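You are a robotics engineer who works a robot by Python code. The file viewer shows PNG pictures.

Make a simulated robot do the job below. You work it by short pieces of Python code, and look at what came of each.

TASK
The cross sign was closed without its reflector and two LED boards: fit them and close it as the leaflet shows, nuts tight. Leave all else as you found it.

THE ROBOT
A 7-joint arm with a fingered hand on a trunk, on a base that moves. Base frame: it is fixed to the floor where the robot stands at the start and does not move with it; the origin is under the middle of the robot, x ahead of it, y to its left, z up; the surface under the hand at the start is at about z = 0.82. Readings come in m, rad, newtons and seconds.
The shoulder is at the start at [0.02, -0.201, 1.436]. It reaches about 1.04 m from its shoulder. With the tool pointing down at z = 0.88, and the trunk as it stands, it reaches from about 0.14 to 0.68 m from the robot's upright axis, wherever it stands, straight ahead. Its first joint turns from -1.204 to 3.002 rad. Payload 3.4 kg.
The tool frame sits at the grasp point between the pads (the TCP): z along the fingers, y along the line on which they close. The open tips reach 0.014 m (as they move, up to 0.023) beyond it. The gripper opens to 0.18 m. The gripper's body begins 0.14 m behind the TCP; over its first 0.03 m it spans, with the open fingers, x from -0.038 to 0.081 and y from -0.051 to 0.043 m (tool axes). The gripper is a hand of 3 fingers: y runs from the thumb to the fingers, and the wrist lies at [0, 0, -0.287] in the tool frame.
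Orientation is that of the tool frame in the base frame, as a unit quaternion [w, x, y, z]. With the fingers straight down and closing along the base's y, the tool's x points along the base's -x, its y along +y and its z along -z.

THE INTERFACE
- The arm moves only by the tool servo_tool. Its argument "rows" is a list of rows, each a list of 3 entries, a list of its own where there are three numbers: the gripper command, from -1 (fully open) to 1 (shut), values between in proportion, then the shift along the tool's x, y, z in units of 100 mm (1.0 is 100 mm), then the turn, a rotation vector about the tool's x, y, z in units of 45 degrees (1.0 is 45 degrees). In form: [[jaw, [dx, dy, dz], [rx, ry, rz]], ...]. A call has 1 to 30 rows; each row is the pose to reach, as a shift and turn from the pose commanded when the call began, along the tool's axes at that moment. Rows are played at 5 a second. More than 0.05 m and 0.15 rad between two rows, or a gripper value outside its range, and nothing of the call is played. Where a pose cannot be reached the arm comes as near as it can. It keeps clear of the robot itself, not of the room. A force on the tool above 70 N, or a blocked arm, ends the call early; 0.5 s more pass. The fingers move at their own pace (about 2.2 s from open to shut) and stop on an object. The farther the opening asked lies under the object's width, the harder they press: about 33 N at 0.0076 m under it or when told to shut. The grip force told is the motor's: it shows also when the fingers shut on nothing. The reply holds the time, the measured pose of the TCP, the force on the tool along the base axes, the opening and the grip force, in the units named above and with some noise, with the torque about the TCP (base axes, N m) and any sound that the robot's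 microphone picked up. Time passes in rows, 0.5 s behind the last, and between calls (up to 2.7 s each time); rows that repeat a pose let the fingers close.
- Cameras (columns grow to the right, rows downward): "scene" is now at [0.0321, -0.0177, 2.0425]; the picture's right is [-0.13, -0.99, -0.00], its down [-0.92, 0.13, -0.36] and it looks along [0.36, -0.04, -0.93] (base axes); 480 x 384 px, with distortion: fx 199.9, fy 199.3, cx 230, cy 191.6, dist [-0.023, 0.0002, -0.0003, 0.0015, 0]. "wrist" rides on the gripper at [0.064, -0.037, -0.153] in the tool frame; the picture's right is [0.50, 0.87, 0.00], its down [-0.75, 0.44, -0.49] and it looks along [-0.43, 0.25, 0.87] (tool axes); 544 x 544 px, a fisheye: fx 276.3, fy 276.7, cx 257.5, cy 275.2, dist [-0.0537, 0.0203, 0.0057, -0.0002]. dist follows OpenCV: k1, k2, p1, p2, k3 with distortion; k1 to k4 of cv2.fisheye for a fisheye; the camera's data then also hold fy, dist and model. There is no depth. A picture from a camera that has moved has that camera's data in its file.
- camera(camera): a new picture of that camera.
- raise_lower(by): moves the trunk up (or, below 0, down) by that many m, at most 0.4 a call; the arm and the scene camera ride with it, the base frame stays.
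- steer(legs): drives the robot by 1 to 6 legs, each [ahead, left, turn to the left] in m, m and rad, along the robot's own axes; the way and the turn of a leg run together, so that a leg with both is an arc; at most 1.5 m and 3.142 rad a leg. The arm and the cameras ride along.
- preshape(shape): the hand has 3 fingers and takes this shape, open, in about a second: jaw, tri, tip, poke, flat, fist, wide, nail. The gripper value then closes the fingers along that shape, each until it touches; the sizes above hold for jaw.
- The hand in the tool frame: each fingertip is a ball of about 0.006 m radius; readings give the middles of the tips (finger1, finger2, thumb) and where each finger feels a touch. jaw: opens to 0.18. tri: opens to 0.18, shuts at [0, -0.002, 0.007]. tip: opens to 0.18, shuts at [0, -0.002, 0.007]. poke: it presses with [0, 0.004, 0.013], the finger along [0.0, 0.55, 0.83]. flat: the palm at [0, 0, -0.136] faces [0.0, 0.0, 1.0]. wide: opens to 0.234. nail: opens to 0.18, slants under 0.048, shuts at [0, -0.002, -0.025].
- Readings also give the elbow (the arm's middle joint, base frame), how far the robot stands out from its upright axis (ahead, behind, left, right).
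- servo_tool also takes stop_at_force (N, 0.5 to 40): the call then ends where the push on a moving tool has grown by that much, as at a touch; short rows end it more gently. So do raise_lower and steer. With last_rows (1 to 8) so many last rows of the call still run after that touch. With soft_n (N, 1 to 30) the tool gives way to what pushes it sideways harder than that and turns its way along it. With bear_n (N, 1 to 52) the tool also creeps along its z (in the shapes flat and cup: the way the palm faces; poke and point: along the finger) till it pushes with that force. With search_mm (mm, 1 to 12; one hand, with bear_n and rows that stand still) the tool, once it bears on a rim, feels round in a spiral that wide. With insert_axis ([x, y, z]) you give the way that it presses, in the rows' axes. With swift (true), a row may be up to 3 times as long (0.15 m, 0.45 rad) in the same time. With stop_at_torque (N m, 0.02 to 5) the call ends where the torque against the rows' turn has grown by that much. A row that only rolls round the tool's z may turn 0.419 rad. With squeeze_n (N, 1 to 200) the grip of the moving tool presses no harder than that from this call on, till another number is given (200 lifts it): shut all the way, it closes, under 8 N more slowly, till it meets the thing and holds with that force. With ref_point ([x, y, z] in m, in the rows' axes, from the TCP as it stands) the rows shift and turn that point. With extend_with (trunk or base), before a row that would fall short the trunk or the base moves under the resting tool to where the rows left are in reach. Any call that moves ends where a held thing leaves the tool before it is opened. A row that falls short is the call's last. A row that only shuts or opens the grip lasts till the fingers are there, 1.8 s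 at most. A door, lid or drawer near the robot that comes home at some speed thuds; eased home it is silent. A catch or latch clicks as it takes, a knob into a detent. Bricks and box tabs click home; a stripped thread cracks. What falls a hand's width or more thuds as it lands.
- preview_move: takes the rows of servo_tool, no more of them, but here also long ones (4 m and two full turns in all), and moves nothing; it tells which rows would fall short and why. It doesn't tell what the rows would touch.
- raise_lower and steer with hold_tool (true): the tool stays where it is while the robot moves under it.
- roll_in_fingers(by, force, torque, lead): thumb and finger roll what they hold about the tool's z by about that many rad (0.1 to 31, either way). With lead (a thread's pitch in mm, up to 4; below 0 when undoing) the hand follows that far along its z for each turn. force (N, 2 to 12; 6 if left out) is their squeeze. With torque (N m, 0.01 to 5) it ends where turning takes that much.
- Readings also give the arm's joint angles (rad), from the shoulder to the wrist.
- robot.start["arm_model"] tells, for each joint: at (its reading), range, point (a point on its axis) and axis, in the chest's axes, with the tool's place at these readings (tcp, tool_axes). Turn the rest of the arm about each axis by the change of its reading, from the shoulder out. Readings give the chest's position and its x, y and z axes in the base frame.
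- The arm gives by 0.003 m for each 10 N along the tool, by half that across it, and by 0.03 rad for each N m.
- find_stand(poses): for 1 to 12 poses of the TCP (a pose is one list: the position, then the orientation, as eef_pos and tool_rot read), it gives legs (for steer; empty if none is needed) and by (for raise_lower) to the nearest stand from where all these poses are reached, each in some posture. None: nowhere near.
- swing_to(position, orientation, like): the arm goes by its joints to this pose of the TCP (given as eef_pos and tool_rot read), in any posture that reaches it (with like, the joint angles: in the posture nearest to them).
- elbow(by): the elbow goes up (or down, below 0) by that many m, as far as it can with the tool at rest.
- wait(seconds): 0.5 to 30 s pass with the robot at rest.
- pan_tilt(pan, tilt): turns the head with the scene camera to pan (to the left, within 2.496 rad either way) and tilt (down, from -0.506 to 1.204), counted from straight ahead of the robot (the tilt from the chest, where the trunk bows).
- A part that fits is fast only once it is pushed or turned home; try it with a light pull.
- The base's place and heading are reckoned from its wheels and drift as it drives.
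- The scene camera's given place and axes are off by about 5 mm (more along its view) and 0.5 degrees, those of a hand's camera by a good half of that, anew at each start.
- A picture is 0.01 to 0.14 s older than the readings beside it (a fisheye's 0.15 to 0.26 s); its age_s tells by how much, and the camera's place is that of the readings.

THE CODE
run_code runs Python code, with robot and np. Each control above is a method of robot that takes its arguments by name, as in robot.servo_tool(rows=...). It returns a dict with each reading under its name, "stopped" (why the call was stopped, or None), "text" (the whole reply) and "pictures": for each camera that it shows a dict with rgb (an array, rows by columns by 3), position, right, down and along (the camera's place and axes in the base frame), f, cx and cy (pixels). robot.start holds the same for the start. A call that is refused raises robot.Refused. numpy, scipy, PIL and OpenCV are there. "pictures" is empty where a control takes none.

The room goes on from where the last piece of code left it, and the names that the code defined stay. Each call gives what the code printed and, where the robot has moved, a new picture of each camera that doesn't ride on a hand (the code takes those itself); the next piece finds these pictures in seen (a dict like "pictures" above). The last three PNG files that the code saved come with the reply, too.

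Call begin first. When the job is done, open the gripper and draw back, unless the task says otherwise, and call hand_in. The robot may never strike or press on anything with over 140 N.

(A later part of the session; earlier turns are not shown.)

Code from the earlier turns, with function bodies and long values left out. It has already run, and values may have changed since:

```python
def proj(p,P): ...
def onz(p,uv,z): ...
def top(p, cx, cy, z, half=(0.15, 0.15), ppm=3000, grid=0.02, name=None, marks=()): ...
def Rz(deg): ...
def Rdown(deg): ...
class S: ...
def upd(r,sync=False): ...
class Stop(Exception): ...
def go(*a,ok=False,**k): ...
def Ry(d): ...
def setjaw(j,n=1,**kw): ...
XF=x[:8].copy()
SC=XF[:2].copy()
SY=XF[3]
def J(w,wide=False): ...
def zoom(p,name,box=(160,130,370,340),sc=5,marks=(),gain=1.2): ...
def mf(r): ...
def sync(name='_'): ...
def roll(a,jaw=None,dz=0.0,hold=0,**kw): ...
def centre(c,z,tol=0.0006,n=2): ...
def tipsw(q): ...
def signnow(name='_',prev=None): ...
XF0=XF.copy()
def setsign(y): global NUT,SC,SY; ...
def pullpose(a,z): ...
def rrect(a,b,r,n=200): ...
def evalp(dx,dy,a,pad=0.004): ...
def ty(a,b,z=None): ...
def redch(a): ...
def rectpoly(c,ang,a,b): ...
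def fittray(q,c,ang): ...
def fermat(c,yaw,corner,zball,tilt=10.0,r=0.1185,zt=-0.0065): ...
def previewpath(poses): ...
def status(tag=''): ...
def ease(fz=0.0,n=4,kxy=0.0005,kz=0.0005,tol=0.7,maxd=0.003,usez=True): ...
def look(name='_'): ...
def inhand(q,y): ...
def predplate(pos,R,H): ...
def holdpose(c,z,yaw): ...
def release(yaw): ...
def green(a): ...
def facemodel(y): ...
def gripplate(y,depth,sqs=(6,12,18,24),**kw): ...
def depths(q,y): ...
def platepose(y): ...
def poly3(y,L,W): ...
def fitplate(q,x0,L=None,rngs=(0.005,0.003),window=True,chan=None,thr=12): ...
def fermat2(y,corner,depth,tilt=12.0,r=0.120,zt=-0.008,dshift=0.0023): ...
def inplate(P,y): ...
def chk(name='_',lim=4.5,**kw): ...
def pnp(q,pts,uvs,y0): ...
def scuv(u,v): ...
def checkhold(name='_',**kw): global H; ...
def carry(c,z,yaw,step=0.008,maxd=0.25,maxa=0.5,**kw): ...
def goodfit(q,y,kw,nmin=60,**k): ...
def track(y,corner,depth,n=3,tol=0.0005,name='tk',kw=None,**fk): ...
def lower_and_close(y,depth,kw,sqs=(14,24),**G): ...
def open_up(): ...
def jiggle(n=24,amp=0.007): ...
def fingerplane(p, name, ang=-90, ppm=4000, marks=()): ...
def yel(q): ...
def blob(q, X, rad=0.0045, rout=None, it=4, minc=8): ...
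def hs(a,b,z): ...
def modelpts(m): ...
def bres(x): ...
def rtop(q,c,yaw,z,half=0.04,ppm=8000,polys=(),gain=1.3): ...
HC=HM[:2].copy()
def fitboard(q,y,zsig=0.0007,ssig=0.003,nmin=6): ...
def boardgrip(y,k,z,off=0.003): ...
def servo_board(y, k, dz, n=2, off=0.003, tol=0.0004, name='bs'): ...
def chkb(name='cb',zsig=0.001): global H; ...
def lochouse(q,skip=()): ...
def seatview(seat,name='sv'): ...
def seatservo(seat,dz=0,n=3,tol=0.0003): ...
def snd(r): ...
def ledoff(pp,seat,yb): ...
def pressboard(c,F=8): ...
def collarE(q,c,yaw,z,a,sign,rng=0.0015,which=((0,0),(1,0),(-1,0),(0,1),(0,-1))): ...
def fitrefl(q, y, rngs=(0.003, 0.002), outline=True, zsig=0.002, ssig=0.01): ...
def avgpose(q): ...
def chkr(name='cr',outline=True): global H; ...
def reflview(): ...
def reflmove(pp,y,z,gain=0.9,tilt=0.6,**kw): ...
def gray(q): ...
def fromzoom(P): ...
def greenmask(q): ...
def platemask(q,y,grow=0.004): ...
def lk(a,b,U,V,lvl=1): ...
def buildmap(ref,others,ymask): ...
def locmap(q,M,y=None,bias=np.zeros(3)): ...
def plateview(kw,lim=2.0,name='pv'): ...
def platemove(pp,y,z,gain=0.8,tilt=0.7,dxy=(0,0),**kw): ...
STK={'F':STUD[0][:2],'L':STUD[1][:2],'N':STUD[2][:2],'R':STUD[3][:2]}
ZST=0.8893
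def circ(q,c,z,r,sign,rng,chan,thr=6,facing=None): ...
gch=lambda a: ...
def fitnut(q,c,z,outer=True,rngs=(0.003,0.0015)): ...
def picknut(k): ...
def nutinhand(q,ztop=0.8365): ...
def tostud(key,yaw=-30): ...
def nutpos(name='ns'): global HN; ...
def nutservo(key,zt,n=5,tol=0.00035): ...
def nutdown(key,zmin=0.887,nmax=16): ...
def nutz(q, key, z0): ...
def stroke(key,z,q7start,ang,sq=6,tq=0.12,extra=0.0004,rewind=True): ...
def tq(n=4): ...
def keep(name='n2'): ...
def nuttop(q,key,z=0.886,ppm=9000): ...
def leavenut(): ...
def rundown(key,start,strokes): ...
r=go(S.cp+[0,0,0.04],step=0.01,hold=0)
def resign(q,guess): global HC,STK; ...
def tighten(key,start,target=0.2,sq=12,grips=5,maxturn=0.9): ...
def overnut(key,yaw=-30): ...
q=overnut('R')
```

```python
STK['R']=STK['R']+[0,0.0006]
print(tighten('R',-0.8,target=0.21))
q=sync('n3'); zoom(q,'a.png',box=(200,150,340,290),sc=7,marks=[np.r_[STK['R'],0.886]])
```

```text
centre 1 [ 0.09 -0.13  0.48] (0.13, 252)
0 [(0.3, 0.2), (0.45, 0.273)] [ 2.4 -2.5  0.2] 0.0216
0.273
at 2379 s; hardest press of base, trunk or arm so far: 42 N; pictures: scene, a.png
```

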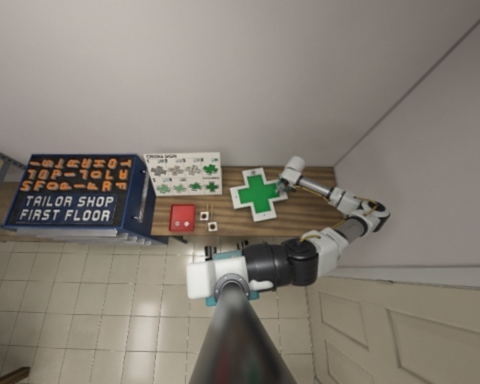

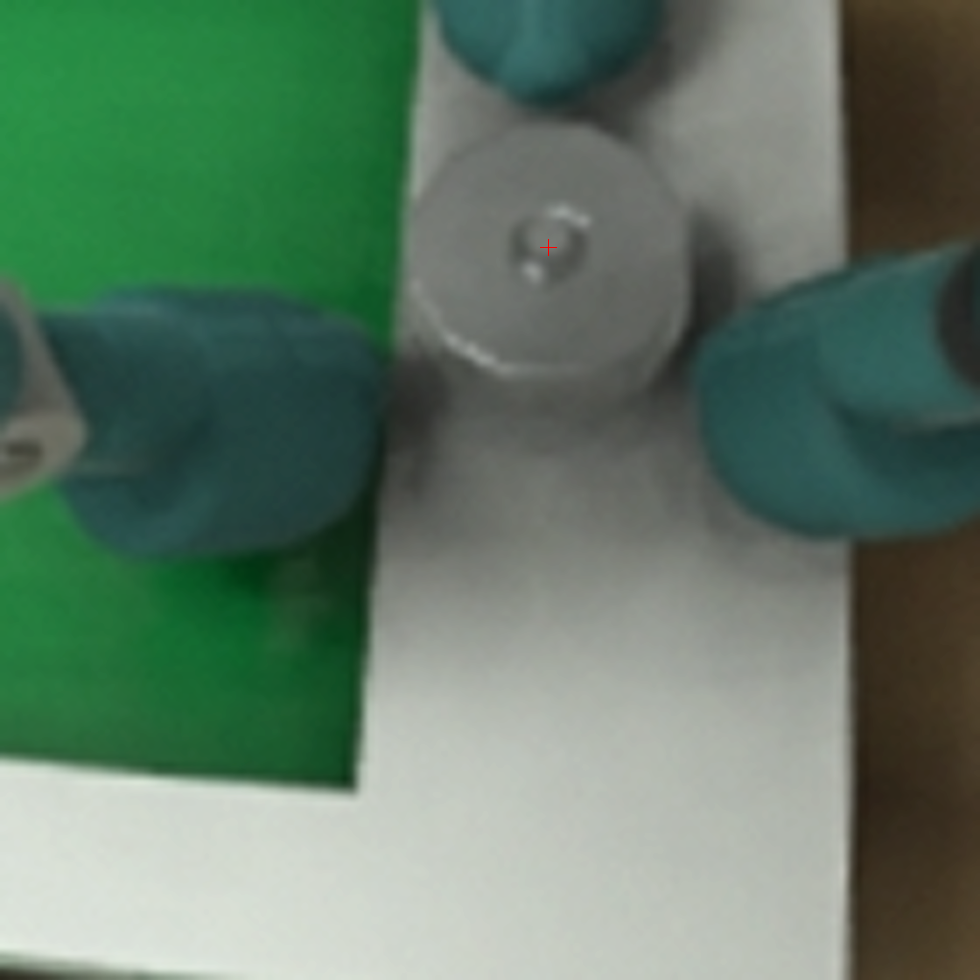

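```python
leavenut()
go([0.50,0.25,0.95],Rdown(-8),step=0.03,quiet=True); go([0.46,0.42,0.93],Rdown(-8),step=0.03,quiet=True)
q=picknut(2); HN=nutinhand(q); print(HN)
q=tostud('L'); print(q['fit'])
n=q['eef']+q['R']@HN
zoom(q,'a.png',box=(200,150,340,290),sc=7,marks=[np.r_[STK['L'],0.888],np.r_[STK['L'],XF[2]],n])
```

```text
(array([0.45298157, 0.42680406]), array([0.45235866, 0.42663925]), np.float64(3.17), 48)
(array([0.4533564 , 0.42653315]), array([0.45264232, 0.4264515 ]), np.float64(3.22), 48)
t=2400 pos [0.4537 0.4266 0.8397] yaw -7.9 z [-0.004  0.002 -1.   ] F [0.1, 0.0, 0.5] T [0.01, 0.0, 0.02] w 0.0384 gf 0.2 stop stopped in row 12: the force on the tool changed by as much as was asked; the commanded pose now lies on the row's line, as far along as the tool got snd 
None
closed w 0.0212 gf 4.2 F [-0.03 -0.04  0.17] T [-0.03, 0.01, -0.01] 
    tips [[0.0155, 0.0103, 0.0064], [-0.013, 0.0079, 0.0073], [-0.0003, -0.0161, 0.0074]] 
    touch [[0.0123, 0.0068, 0.0078], [-0.0085, 0.007, 0.0064], [0.0005, -0.0115, 0.0069]]
[0.00181234 0.00099489 0.00295245]
t=2413 pos [0.5654 0.1066 0.9371] yaw -29.9 z [-0.001 -0.004 -1.   ] F [-0.3, 0.3, 0.8] T [0.0, 0.0, -0.03] w 0.0207 gf 4.6 stop None snd 
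(array([-1.3, -0. ,  0.9, -0. ,  1.1, -0.5]), 0.11, 293)
at 2413 s; hardest press of base, trunk or arm so far: 42 N; pictures: scene, a.png
```

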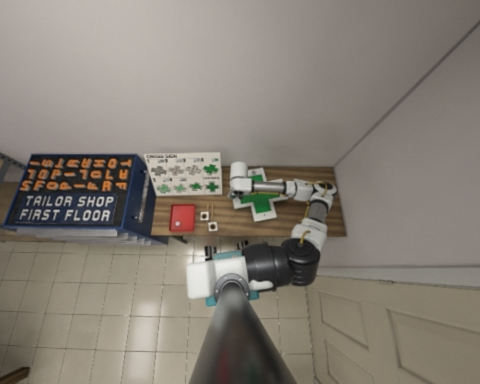

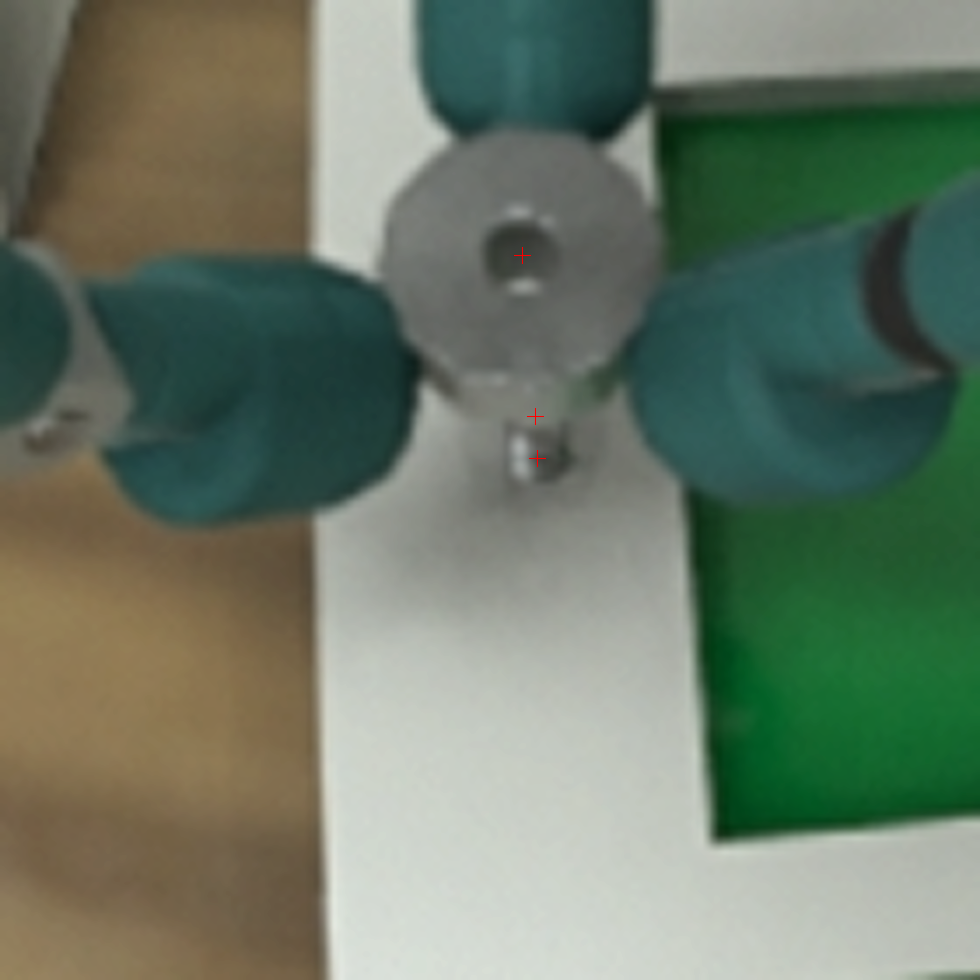

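```python
STK['L']=STK['L']+[0.0002,0.0005]
q,c=nutdown('L')
print(S.last['joint angles'])
zoom(q,'a.png',box=(200,150,340,290),sc=7,marks=[np.r_[STK['L'],ZST]])
```

```text
nutservo 5 [-0.3   0.42 -0.09] (0.12, 276) tilt [-0.002 -0.002]
0 top 0.9031 err [ 0.5  -0.06] F [ 0.35 -0.02 -0.54] 0.0199 []
1 top 0.9018 err [ 0.06 -0.18] F [ 0.22 -0.11 -1.08] 0.0201 []
2 top 0.9006 err [0.85 0.34] F [ 0.6   0.19 -0.52] 0.0191 []
3 top 0.8991 err [0.04 0.24] F [-0.33 -0.04 -0.63] 0.0199 []
4 top 0.8969 err [-0.21 -0.01] F [-0.13 -0.11 -0.65] 0.0199 []
5 top 0.896 err [0.26 0.03] F [ 0.09  0.23 -0.45] 0.02 []
6 top 0.8945 err [ 1.14 -0.15] F [ 0.19 -0.19 -0.29] 0.02 []
7 top 0.8924 err [0.03 0.02] F [-0.65 -0.1  -0.13] 0.0201 []
8 top 0.8914 err [ 0.47 -0.22] F [-0.89  0.95 -0.25] 0.0198 []
9 top 0.891 err [ 0.25 -0.23] F [-1.8   0.69  2.55] 0.0184 []
[0.84, 0.7, -1.433, 2.079, 0.92, -1.543, 0.305]
at 2435 s; hardest press of base, trunk or arm so far: 42 N; pictures: scene, a.png
```

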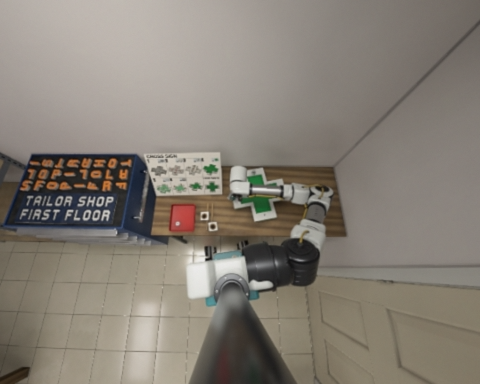

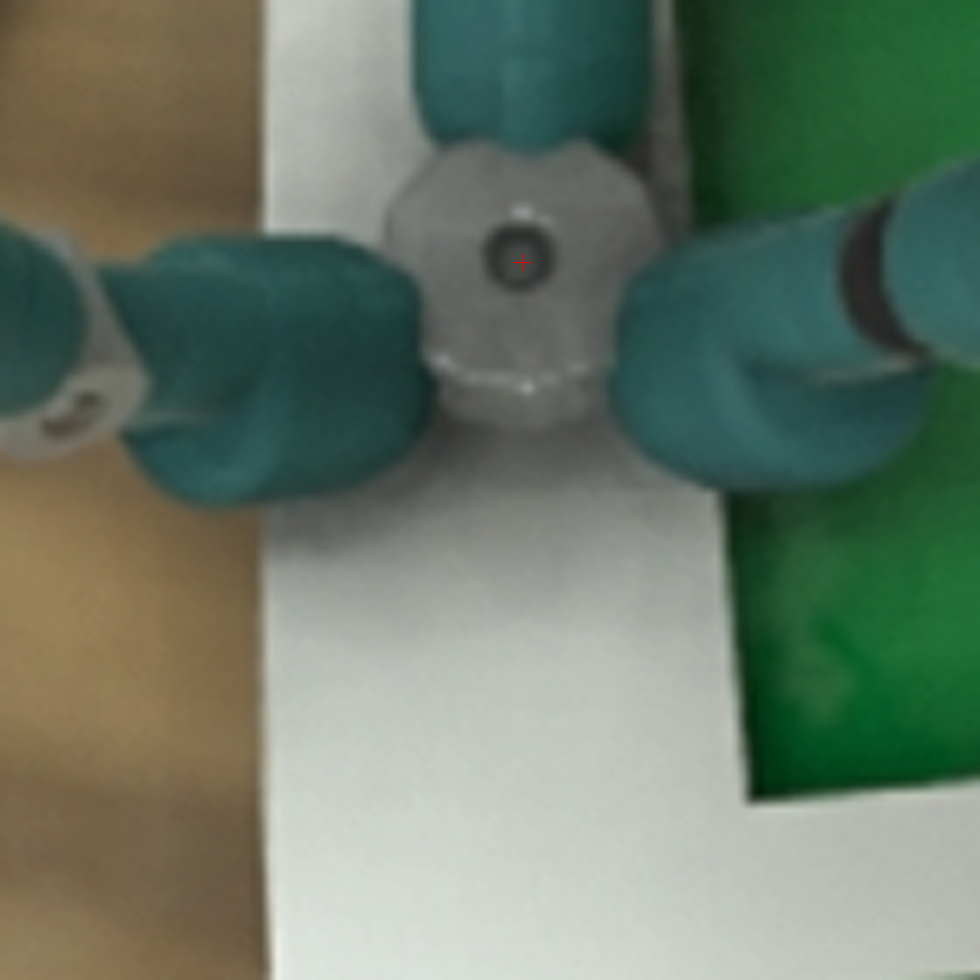

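```python
STK['L']=(STK['L']+c[:2])/2
_stroke=stroke
def stroke(key,z,q7start,ang,**k):
    r=_stroke(key,z,q7start,ang,**k)
    if r['width']<0.016 or np.linalg.norm(mf(r))>7: raise Stop('grip off')
    return r
tot=rundown('L',-2.4,(4.3,)*6); print(tot)
print(tighten('L',-0.8,target=0.21))
q=sync('n3'); zoom(q,'a.png',box=(200,150,340,290),sc=7,marks=[np.r_[STK['L'],0.886]])
```

```text
centre 2 [0.73 0.43 0.43] (0.13, 185)
  turned 4.00 stop None w 0.0222 F [ 1.41 -1.46 -0.31] T [0.02, -0.01, -0.03] [] yaw -122
centre 1 [ 0.12 -0.45  0.39] (0.11, 177)
  turned 3.99 stop None w 0.0232 F [ 1.17 -0.82  2.02] T [-0.03, -0.01, 0.05] [] yaw -129
centre 2 [ 0.11 -0.56 -0.15] (0.12, 178)
  turned 4.00 stop None w 0.0211 F [-0.93 -1.29  0.47] T [-0.03, -0.01, 0.03] [] yaw -130
centre 2 [ 0.23  0.3  -0.25] (0.11, 176)
  turned 4.00 stop None w 0.0221 F [2.87 0.99 0.15] T [-0.01, -0.01, 0.04] [] yaw -130
centre 2 [-0.52  0.31 -0.29] (0.11, 174)
  turned 3.99 stop None w 0.0227 F [ 0.55  0.94 -0.05] T [0.02, -0.06, 0.03] [] yaw -130
centre 1 [0.38 0.28 0.13] (0.13, 175)
  turned 4.00 stop None w 0.0223 F [ 1.62 -0.96 -0.16] T [-0.02, -0.01, -0.01] [] yaw -129
25.8
centre 2 [ 0.31 -0.32  0.5 ] (0.11, 173)
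0 [(0.3, 0.05), (0.6, 0.06), (0.75, 0.045), (1.05, 0.085)] [-2.4 -0.6  0. ] 0.0211
centre 2 [0.11 0.08 0.56] (0.08, 172)
1 [(0.3, 0.11), (0.45, 0.14), (0.6, 0.147), (0.75, 0.143), (0.9, 0.177)] [ 4.2 -1.3 -0.1] 0.0221
centre 2 [-0.67  0.05 -0.29] (0.08, 169)
2 [(0.15, 0.125), (0.3, 0.22)] [ 3.2 -0.4  0.4] 0.0228
0.22
at 2549 s; hardest press of base, trunk or arm so far: 42 N; pictures: scene, a.png
```

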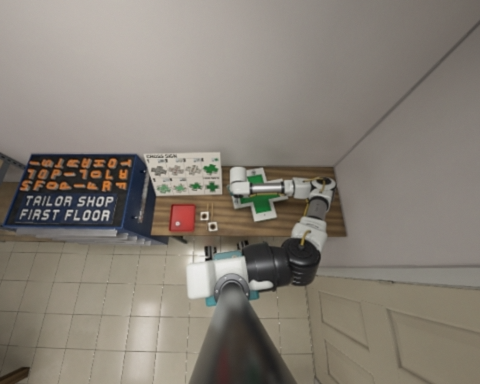

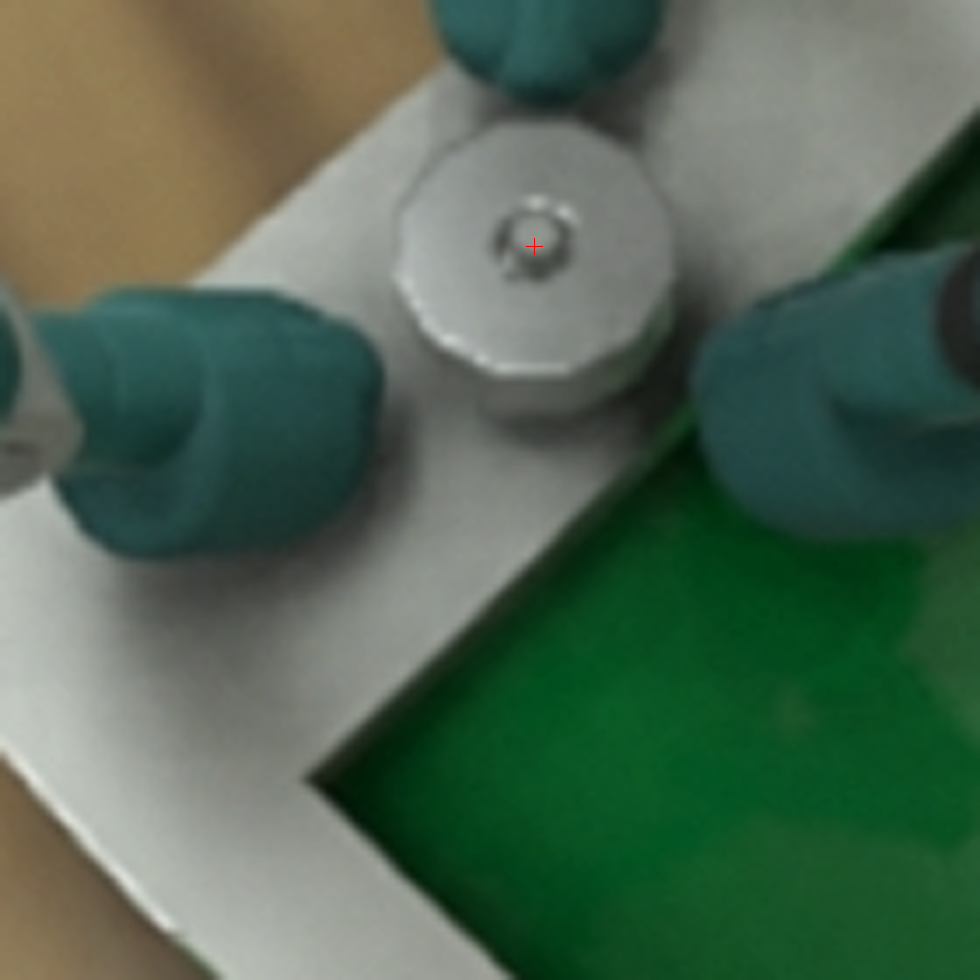

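```python
print(tighten('L',-0.8,target=0.245,grips=2,maxturn=0.6))
leavenut()
q=look('s8')
previewpath([(np.r_[STK['N'],0.95],Rdown(-30)),(np.r_[STK['N'],0.89],Rdown(-30))]); print(S.last['joint angles'],STK)
```

```text
centre 0 [0.02 0.28 0.53] (0.11, 166)
0 [(0.3, 0.18), (0.45, 0.227), (0.6, 0.233)] [ 1.6 -1.9  0.4] 0.0223
centre 0 [ 0.09  0.41 -0.07] (0.09, 169)
1 [(0.15, 0.11), (0.3, 0.19), (0.45, 0.243), (0.6, 0.267)] [1.2 4.6 0.3] 0.0231
0.267
would fall short: row 1 (row 1: joint 4, 6 at its end (1 is at the shoulder); short by 0.006 m and 0.017 rad; another posture of the arm reaches the last pose; with extend_with the robot looks for a place from which the rows are in reach)
fingertips at the last pose, as now bent (base frame): [[0.424, -0.022, 0.882], [0.458, -0.043, 0.882], [0.424, -0.062, 0.883]]
[0.988, 0.833, -1.459, 2.203, 1.065, -1.541, -0.035] {'F': array([ 0.71481383, -0.02293823]), 'L': array([0.56490357, 0.10848214]), 'N': array([ 0.43387166, -0.04213249]), 'R': array([ 0.58389656, -0.17181545])}
at 2582 s; hardest press of base, trunk or arm so far: 42 N; pictures: scene
```

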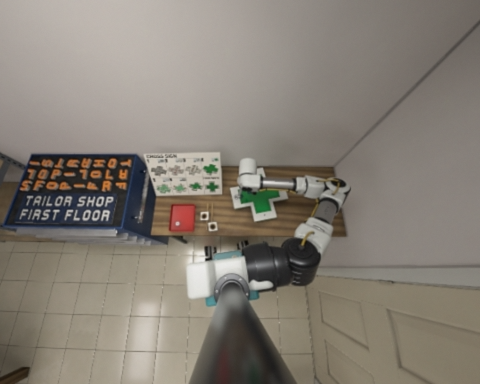

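```python
q=overnut('F',yaw=-10); zoom(q,'b.png',box=(200,150,340,290),sc=7,marks=[np.r_[STK['F'],0.886]])
print(tighten('F',-0.5,target=0.2,grips=2,maxturn=0.45))
leavenut()
def pushpose(c,yaw,a,z):
    R=Rz(yaw)@Ry(-10)@Rdown(90); return np.r_[np.array(c[:2])+Rz(yaw)[:2,0]*a,z]-R@np.array([0,0.048,0.007]),R
p,R=pushpose(SC,SY,-0.083,0.866); print(p,R[:,2],p+R@[0,-0.096,0.007])
previewpath([(p+[0,0,0.06],R),(p,R),pushpose(XF0,XF0[3],-0.07,0.866)])
```

```text
centre 1 [-0.09  0.52  0.09] (0.1, 188)
centre 2 [-0.17 -0.12 -0.47] (0.11, 164)
centre 2 [ 0.35  0.37 -0.2 ] (0.1, 169)
0 [(0.3, 0.225)] [ 1.6 -0.7  0.4] 0.0213
0.225
[ 0.53843232 -0.0353851   0.88122877] [ 0.17327579  0.01136626 -0.98480775] [ 0.63398405 -0.02911725  0.89100534]
every row is in reach
fingertips at the last pose, as now bent (base frame): [[0.578, -0.054, 0.872], [0.577, -0.014, 0.872], [0.611, -0.033, 0.878]]
at 2614 s; hardest press of base, trunk or arm so far: 42 N; pictures: scene, b.png
```

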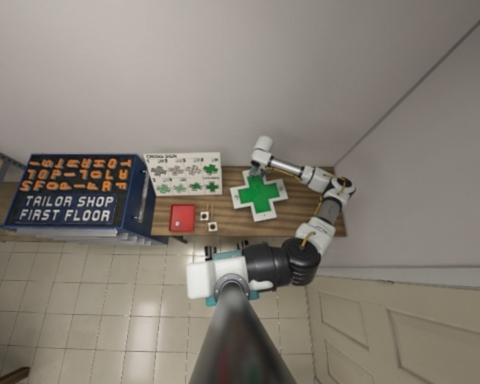

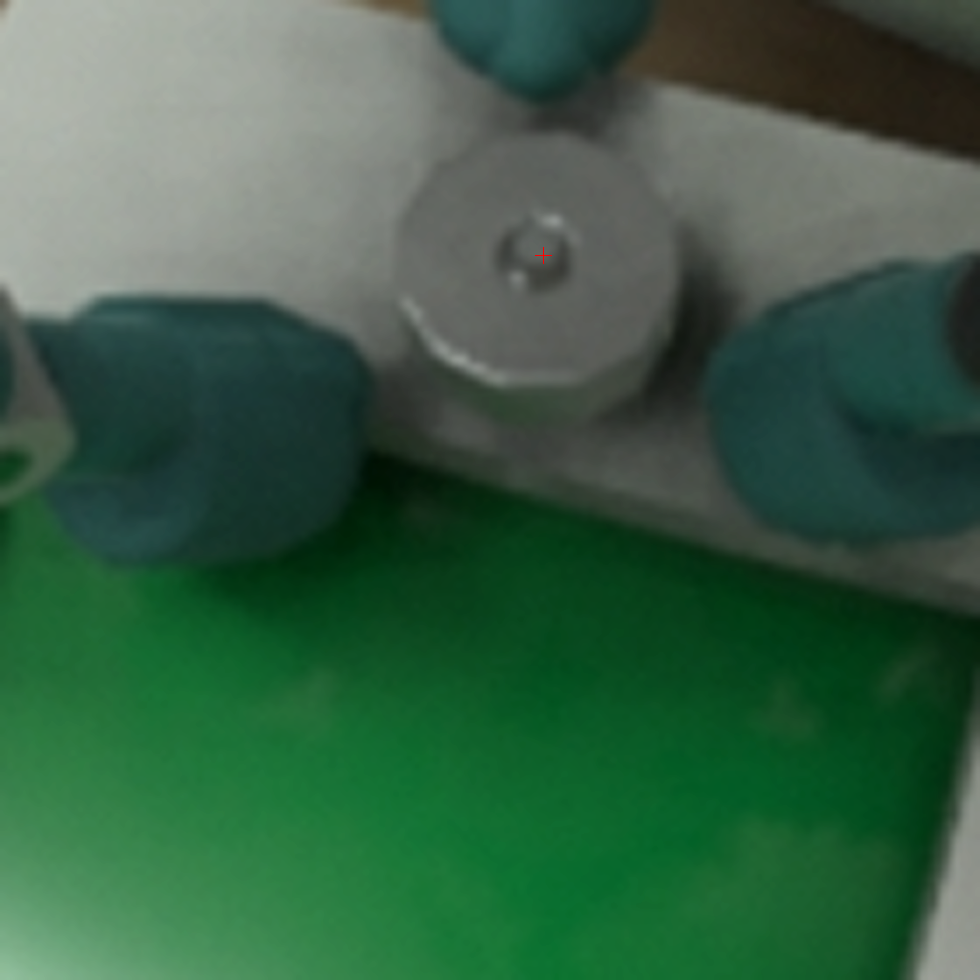

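```python
go(p+[0,0,0.075],R,jaw=-1,step=0.02,rstep=0.1,hold=6)
go(p+[0,0,0.028],step=0.008,hold=2,stop_at_force=3)
q=look('pb0'); y=resign(q,(SC[0],SC[1],SY)); print(inplate(tipsw(q),y).tolist())
p,R=pushpose(SC,SY,-0.083,0.866)
go(S.cp+(p-q['eef'])*[1,1,0],step=0.003,hold=1,quiet=True)
go(np.r_[S.cp[:2],p[2]],step=0.003,stop_at_force=2.5,hold=2)
q=look('pb1'); print(inplate(tipsw(q),y).tolist(),S.last.get('touch'))
zoom(q,'a.png',box=(0,0,544,544),sc=2)
```

```text
t=2619 pos [ 0.5399 -0.0356  0.955 ] yaw 93.8 z [ 0.174  0.014 -0.985] F [-0.2, 0.5, -0.2] T [0.01, -0.04, 0.0] w 0.1799 gf 0.1 stop None snd 
t=2622 pos [ 0.5375 -0.0352  0.9087] yaw 93.7 z [ 0.174  0.011 -0.985] F [0.4, 0.0, -0.5] T [-0.01, 0.02, 0.0] w 0.1799 gf 0.1 stop None snd 
(array([ 0.57510338, -0.031955  ,  0.87337397,  3.74058956, -0.00098741,  0.00154148]), 0.12, 308)
[[-83.6, -84.7, 19.1], [-83.2, 82.8, 20.1], [59.0, -0.5, 44.4]]
t=2625 pos [ 0.5393 -0.0355  0.8813] yaw 93.8 z [ 0.174  0.014 -0.985] F [0.0, 0.3, 0.6] T [-0.02, -0.01, 0.03] w 0.1799 gf 0.1 stop None snd 
[[-81.0, -84.7, -8.6], [-80.7, 82.8, -7.8], [61.5, -0.4, 16.6]] None
at 2626 s; hardest press of base, trunk or arm so far: 42 N; pictures: scene, a.png
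```

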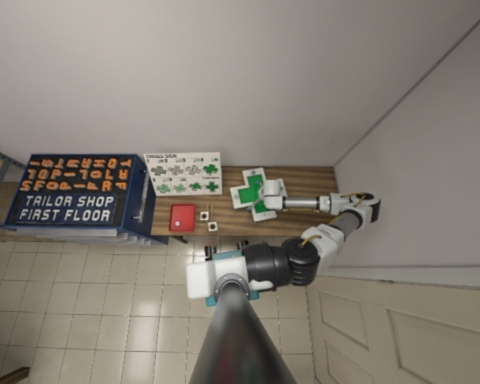

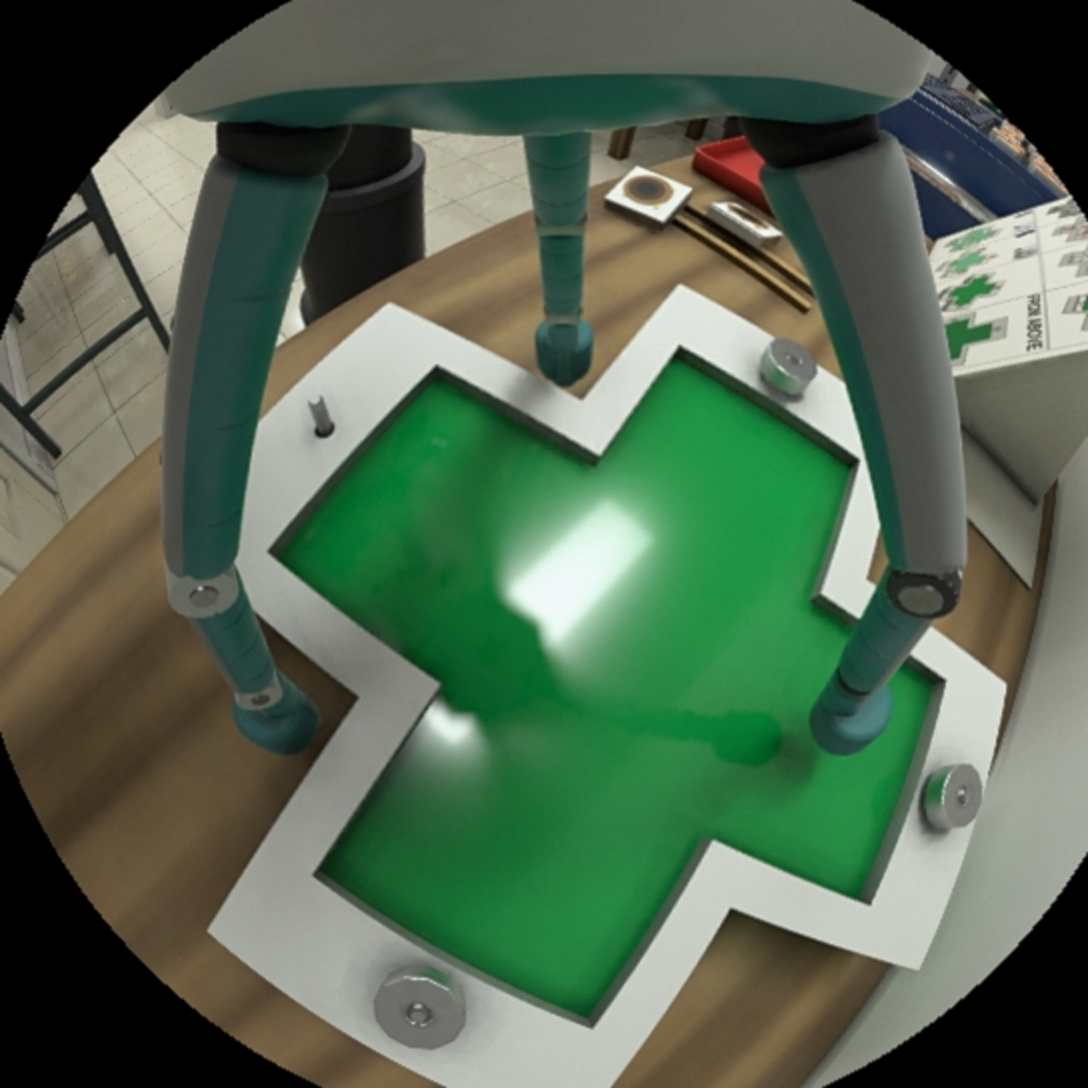

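```python
go(S.cp+Rz(SY)[:,0]*0.006,step=0.002,stop_at_force=20,hold=1)
TGT=np.array([0.6095,XF0[1]]); c0=SC.copy(); y0=SY
for i in range(9):
    rem=TGT[0]-SC[0]
    if rem<0.001: break
    d=min(0.008,rem); dy=np.clip(XF0[3]-SY,-1.0,1.0)
    mid=S.cp+S.cR@np.array([0,0.048,0.007]); dR=Rz(dy); pn=mid+[d,np.clip(TGT[1]-SC[1],-0.001,0.001)*0.5-np.radians(dy)*0.074*0.5,0]+dR@(S.cp-mid)
    r=go(pn,dR@S.cR,step=0.002,stop_at_force=22,hold=2,ok=True,quiet=True)
    q=look('pb2'); y=resign(q,(SC[0]+d*(0.3 if i==0 else 0.9),SC[1],SY+dy*0.7)); print('  F',mf(r),r['stopped'],inplate(tipsw(q),y).tolist())
    if r['stopped'] or np.linalg.norm(mf(r))>24 or inplate(tipsw(q),y)[:2,2].max()>-3: break
print(SC,SY)
zoom(q,'a.png',box=(0,0,544,544),sc=2)
```

```text
t=2627 pos [ 0.5447 -0.0354  0.8811] yaw 93.8 z [ 0.174  0.014 -0.985] F [0.8, 0.4, -0.6] T [0.02, -0.01, 0.01] w 0.1799 gf 0.1 stop None snd 
(array([ 0.57484765, -0.03297444,  0.87377527,  3.74523712, -0.00230532,  0.00027049]), 0.13, 285)
  F [-2.27 -0.83  5.67] None [[-73.0, -83.8, -5.1], [-70.7, 84.8, -3.9], [73.8, -2.0, 18.0]]
(array([ 0.57480408, -0.03284888,  0.87293662,  3.80126985, -0.00159149, -0.00110682]), 0.14, 281)
  F [-5.36 -0.59  9.5 ] None [[-70.2, -84.6, -3.0], [-67.4, 86.9, -3.3], [78.9, -3.3, 18.5]]
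(array([ 0.57532808, -0.03231541,  0.87253139,  3.84805978, -0.0016331 ,  0.00086053]), 0.13, 282)
  F [-10.79   0.22  10.3 ] None [[-70.2, -83.6, -3.1], [-68.8, 85.0, -2.8], [84.4, -4.8, 17.7]]
[ 0.57535548 -0.03270067] 3.848059776813291
at 2633 s; hardest press of base, trunk or arm so far: 42 N; pictures: scene, a.png
```

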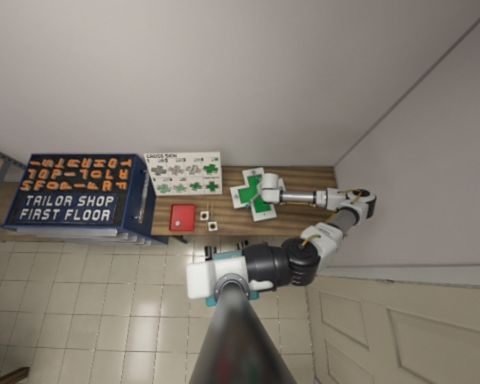

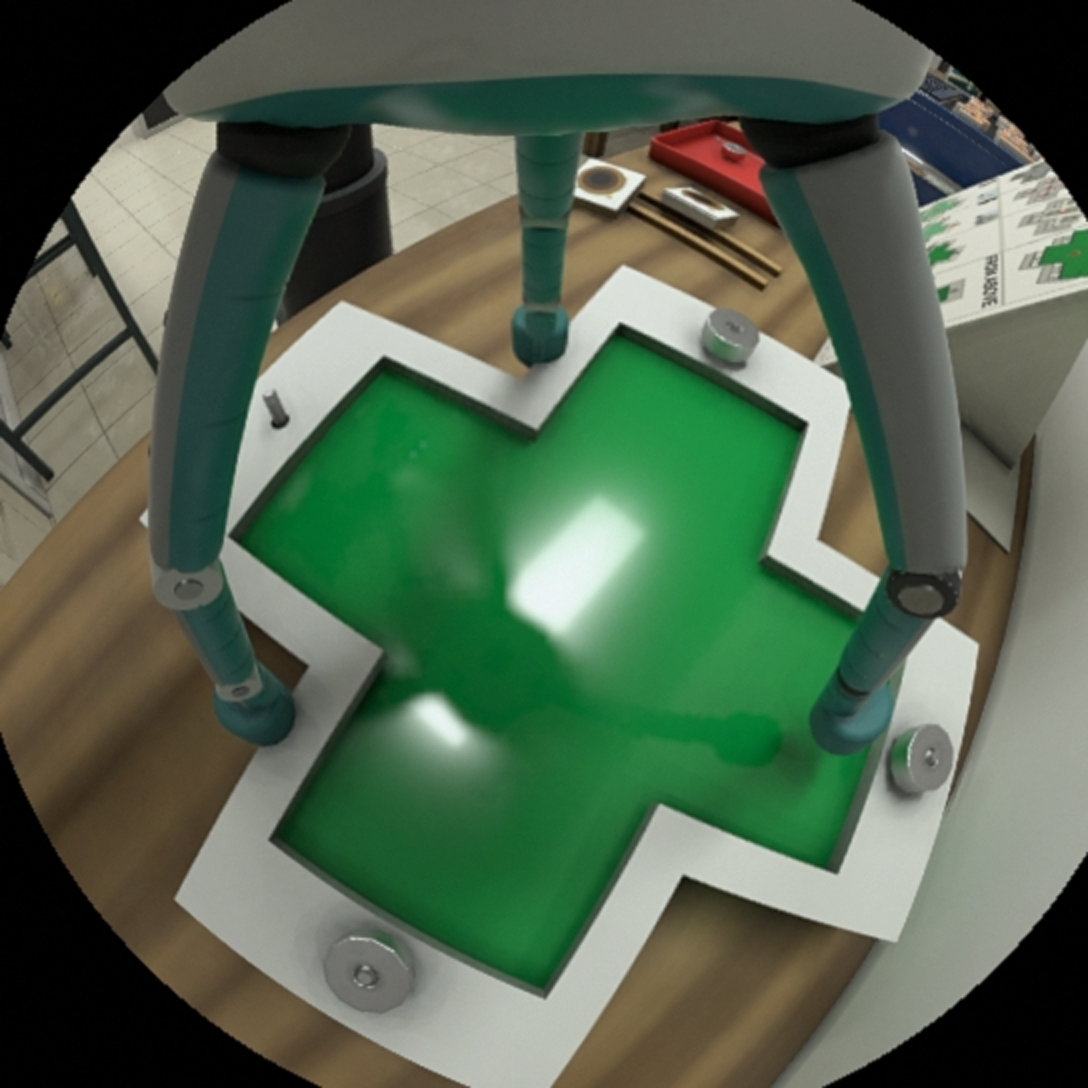

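```python
r=go(S.cp+[-0.028,0,0.002],step=0.003,hold=2); print(r.get('touch'))
go(S.cp+[-0.003,0,0.03],step=0.005,hold=1,quiet=True)
q=look('pb3'); y=resign(q,(SC[0],SC[1],SY))
def pushpose(c,yaw,a,z,tilt=15):
    R=Rz(yaw)@Ry(-tilt)@Rdown(90); return np.r_[np.array(c[:2])+Rz(yaw)[:2,0]*a,z]-R@np.array([0,0.048,0.007]),R
p,R=pushpose(SC,SY,-0.084,0.854)
go(p+[0,0,0.04],R,step=0.005,rstep=0.04,hold=1,stop_at_force=3)
go(p,R,step=0.003,stop_at_force=2.5,hold=2)
q=look('pb1'); print(inplate(tipsw(q),y).tolist(),S.last.get('touch'))
for i in range(5):
    r=go(S.cp+Rz(SY)[:,0]*0.005+[0,0,np.clip(mf(S.last)[2]*0.0003,-0.001,0.0015)],step=0.002,stop_at_force=20,hold=2,ok=True,quiet=True)
    q=look('pb2'); y=resign(q,(SC[0],SC[1],SY)); print('  F',mf(r),r['stopped'],inplate(tipsw(q),y).tolist())
    if r['stopped'] or np.linalg.norm(mf(r))>20 or inplate(tipsw(q),y)[:2,2].max()>-6 or SC[0]>0.58: break
zoom(q,'a.png',box=(0,0,544,544),sc=2)
```

```text
t=2636 pos [ 0.5395 -0.0358  0.8833] yaw 90.7 z [ 0.179  0.005 -0.984] F [0.0, 0.1, 0.4] T [-0.05, 0.02, 0.03] w 0.1799 gf 0.1 stop None snd 
None
(array([ 0.57542628, -0.03195661,  0.87377474,  3.75485347,  0.00007423,  0.00038991]), 0.13, 314)
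t=2640 pos [ 0.535  -0.0346  0.9137] yaw 93.6 z [ 0.259  0.015 -0.966] F [0.3, -0.3, 0.0] T [0.02, 0.01, 0.02] w 0.1799 gf 0.2 stop None snd 
t=2644 pos [ 0.5354 -0.0351  0.8731] yaw 93.6 z [ 0.259  0.015 -0.966] F [0.0, 0.5, -0.4] T [0.02, -0.01, 0.02] w 0.1799 gf 0.1 stop None snd 
[[-85.0, -82.8, -19.5], [-84.0, 84.0, -20.6], [54.9, 0.8, 16.1]] None
(array([ 0.57532852, -0.03223481,  0.8742408 ,  3.72533684, -0.00150504, -0.00041065]), 0.16, 274)
  F [ 0.03 -0.04 -0.36] None [[-79.4, -83.9, -19.9], [-78.6, 82.9, -20.8], [60.4, -0.3, 16.0]]
(array([ 0.57474761, -0.03180303,  0.87249443,  3.74939981, -0.0012733 , -0.0011085 ]), 0.15, 270)
  F [0.29 0.29 0.28] None [[-74.1, -83.2, -20.4], [-73.2, 83.6, -21.3], [65.7, 0.4, 15.6]]
(array([ 0.5754614 , -0.03140036,  0.87373848,  3.73204843, -0.00039908,  0.00040294]), 0.14, 271)
  F [-1.1   0.08 -1.51] None [[-71.1, -83.5, -21.9], [-71.2, 84.6, -21.9], [70.1, -0.1, 15.3]]
(array([ 0.57488911, -0.03227556,  0.87353826,  3.81853595, -0.00026249, -0.0020681 ]), 0.15, 272)
  F [-3.75 -0.05 -3.83] None [[-69.5, -83.7, -22.7], [-68.8, 83.9, -23.4], [74.3, 0.6, 14.3]]
(array([ 0.57706592, -0.03228794,  0.87314685,  3.79231791, -0.00044531, -0.00174795]), 0.15, 273)
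  F [-6.    0.01 -5.5 ] None [[-69.1, -85.1, -25.7], [-67.5, 83.4, -24.5], [76.7, -0.1, 12.2]]
at 2653 s; hardest press of base, trunk or arm so far: 42 N; pictures: scene, a.png
```

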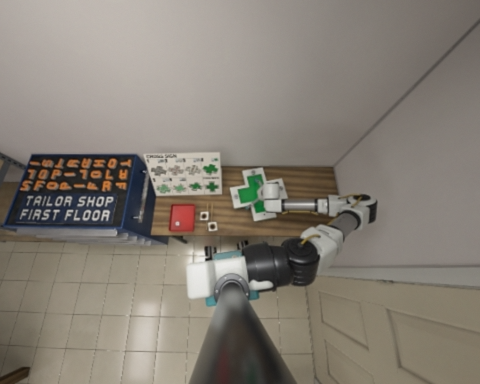

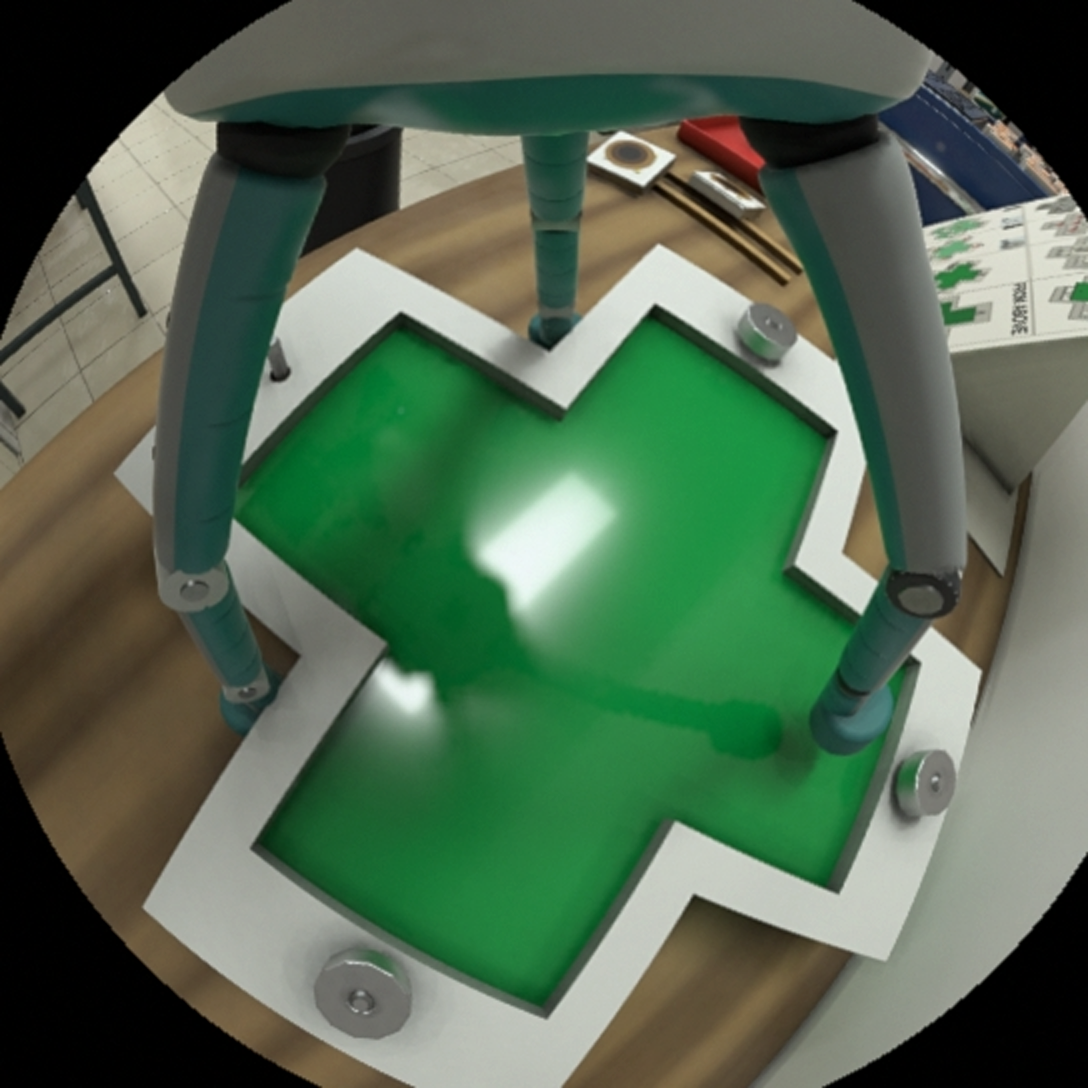

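```python
for i in range(9):
    rem=TGT[0]-SC[0]
    if rem<0.001: break
    d=min(0.007,rem); dy=np.clip(XF0[3]-SY,-1.0,1.0)*0.9
    mid=S.cp+S.cR@np.array([0,0.048,0.007]); dR=Rz(dy); pn=mid+[d,np.clip(TGT[1]-SC[1],-0.001,0.001)*0.5-np.radians(dy)*0.074*0.5,0]+dR@(S.cp-mid)
    r=go(pn,dR@S.cR,step=0.002,stop_at_force=10,hold=2,ok=True,quiet=True)
    q=look('pb2'); y=resign(q,(SC[0]+d*0.9,SC[1],SY+dy*0.7)); tp=inplate(tipsw(q),y); print('  F',mf(r),r['stopped'],tp.tolist())
    if r['stopped'] or np.linalg.norm(mf(r))>16 or tp[:2,2].max()>-8 or tp[2,2]<6 or np.abs(y[4:]).max()>0.012: break
print(SC,SY)
zoom(q,'a.png',box=(0,0,544,544),sc=2)
```

```text
(array([ 0.58275375, -0.03157445,  0.8725619 ,  3.58000068, -0.00207496, -0.0003033 ]), 0.16, 271)
  F [-8.09 -0.31 -6.46] None [[-68.7, -83.1, -26.1], [-66.8, 86.4, -25.7], [77.4, -0.5, 11.3]]
(array([ 0.58984259, -0.03157831,  0.87331225,  3.24861668, -0.00085554, -0.00175136]), 0.15, 271)
  F [-7.92 -0.29 -7.31] None [[-68.3, -85.8, -25.0], [-67.0, 84.4, -26.2], [77.3, -2.6, 12.1]]
(array([ 0.59661966, -0.02981088,  0.87313129,  2.78175616, -0.00074121, -0.00097131]), 0.15, 273)
  F [-7.91 -0.19 -6.94] None [[-68.5, -86.6, -24.7], [-67.0, 83.7, -23.9], [77.5, -5.0, 11.9]]
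(array([ 0.60365202, -0.02916009,  0.87382746,  2.13645556, -0.00083464, -0.00016192]), 0.15, 268)
  F [-8.33  0.53 -7.47] None [[-68.1, -88.7, -23.1], [-68.0, 81.6, -24.8], [77.4, -7.3, 12.8]]
(array([ 0.60869634, -0.02898554,  0.87306226,  1.63279434, -0.00231109, -0.00267536]), 0.15, 270)
  F [-7.35  0.18 -6.46] None [[-67.7, -88.2, -24.7], [-67.1, 80.5, -24.1], [76.9, -9.0, 12.1]]
[ 0.60863525 -0.02920009] 1.632794335652706
at 2664 s; hardest press of base, trunk or arm so far: 42 N; pictures: scene, a.png
```

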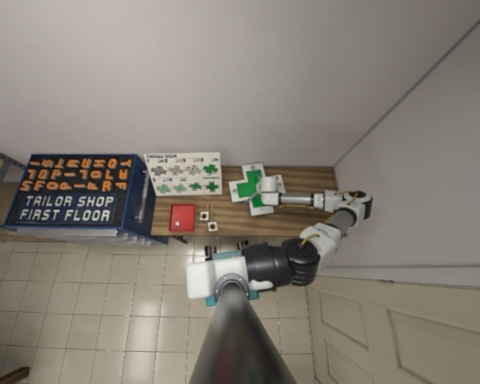

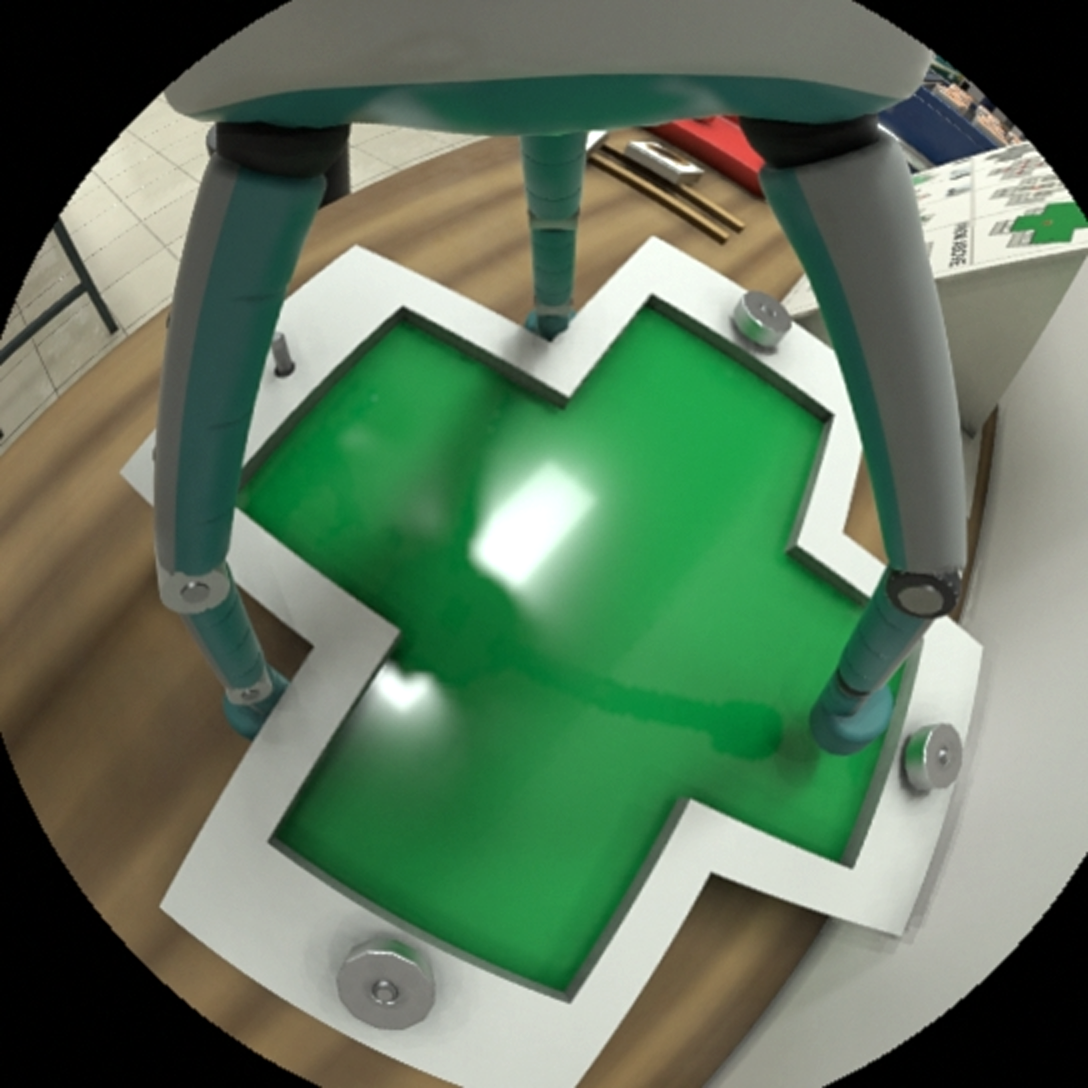

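```python
r=go(S.cp+[-0.012,0.001,0],Rz(1.5)@S.cR,step=0.002,hold=1); 
r=go(S.cp+[-0.016,0.002,0.001],Rz(1.0)@S.cR,step=0.003,hold=2); print(r.get('touch'))
q=look('pb4'); y=resign(q,(SC[0],SC[1],SY)); tp=inplate(tipsw(q),y); print(tp.tolist()); assert tp[:2,0].max()<-80
go(S.cp+[0,0,0.05],step=0.004,stop_at_force=2.5,hold=0)
go(np.r_[S.cp[:2],0.96],step=0.015,hold=0,quiet=True)
go([0.56,-0.02,0.96],Rdown(-30),step=0.02,rstep=0.1,hold=3); q=look('s9'); y=resign(q,(SC[0],SC[1],SY)); print(STK)
previewpath([(np.r_[STK['N'],0.94],Rdown(-30)),(np.r_[STK['N'],0.89],Rdown(-30))])
top(q,0.60,-0.03,0.8735,half=(0.2,0.2),ppm=2700,grid=0,name='a.png',marks=[STK[k] for k in STK])
```

```text
t=2666 pos [ 0.5829 -0.0362  0.8698] yaw 91.1 z [ 0.262  0.004 -0.965] F [0.4, 0.1, -0.6] T [-0.05, -0.03, 0.03] w 0.1799 gf 0.0 stop None snd 
t=2667 pos [ 0.5667 -0.032   0.8716] yaw 91.5 z [ 0.259  0.008 -0.966] F [0.2, 0.6, -0.1] T [0.0, 0.01, 0.02] w 0.1797 gf 0.2 stop None snd 
None
(array([ 0.6110543 , -0.02845778,  0.87326813,  1.57605958, -0.00218408, -0.00153381]), 0.14, 264)
[[-88.5, -85.9, -21.4], [-87.9, 81.3, -21.4], [51.7, -1.7, 15.5]]
t=2671 pos [ 0.5664 -0.0328  0.9237] yaw 91.6 z [ 0.259  0.008 -0.966] F [0.8, -0.1, 0.9] T [-0.02, 0.0, -0.04] w 0.1797 gf 0.1 stop None snd 
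t=2677 pos [ 0.5606 -0.0206  0.9581] yaw -30.0 z [ 0.  0. -1.] F [0.4, -0.8, -0.7] T [-0.01, -0.01, 0.02] w 0.1797 gf 0.1 stop None snd 
(array([ 0.61138985, -0.02950557,  0.87255856,  1.57825257,  0.00161226,  0.00105467]), 0.16, 294)
{'F': array([ 0.75067291, -0.02475474]), 'L': array([0.60585772, 0.11225973]), 'N': array([ 0.46920472, -0.03327406]), 'R': array([ 0.61420039, -0.16855671])}
every row is in reach
fingertips at the last pose, as now bent (base frame): [[0.42, 0.05, 0.883], [0.565, -0.034, 0.883], [0.42, -0.118, 0.882]]
at 2678 s; hardest press of base, trunk or arm so far: 42 N; pictures: scene, a.png
```

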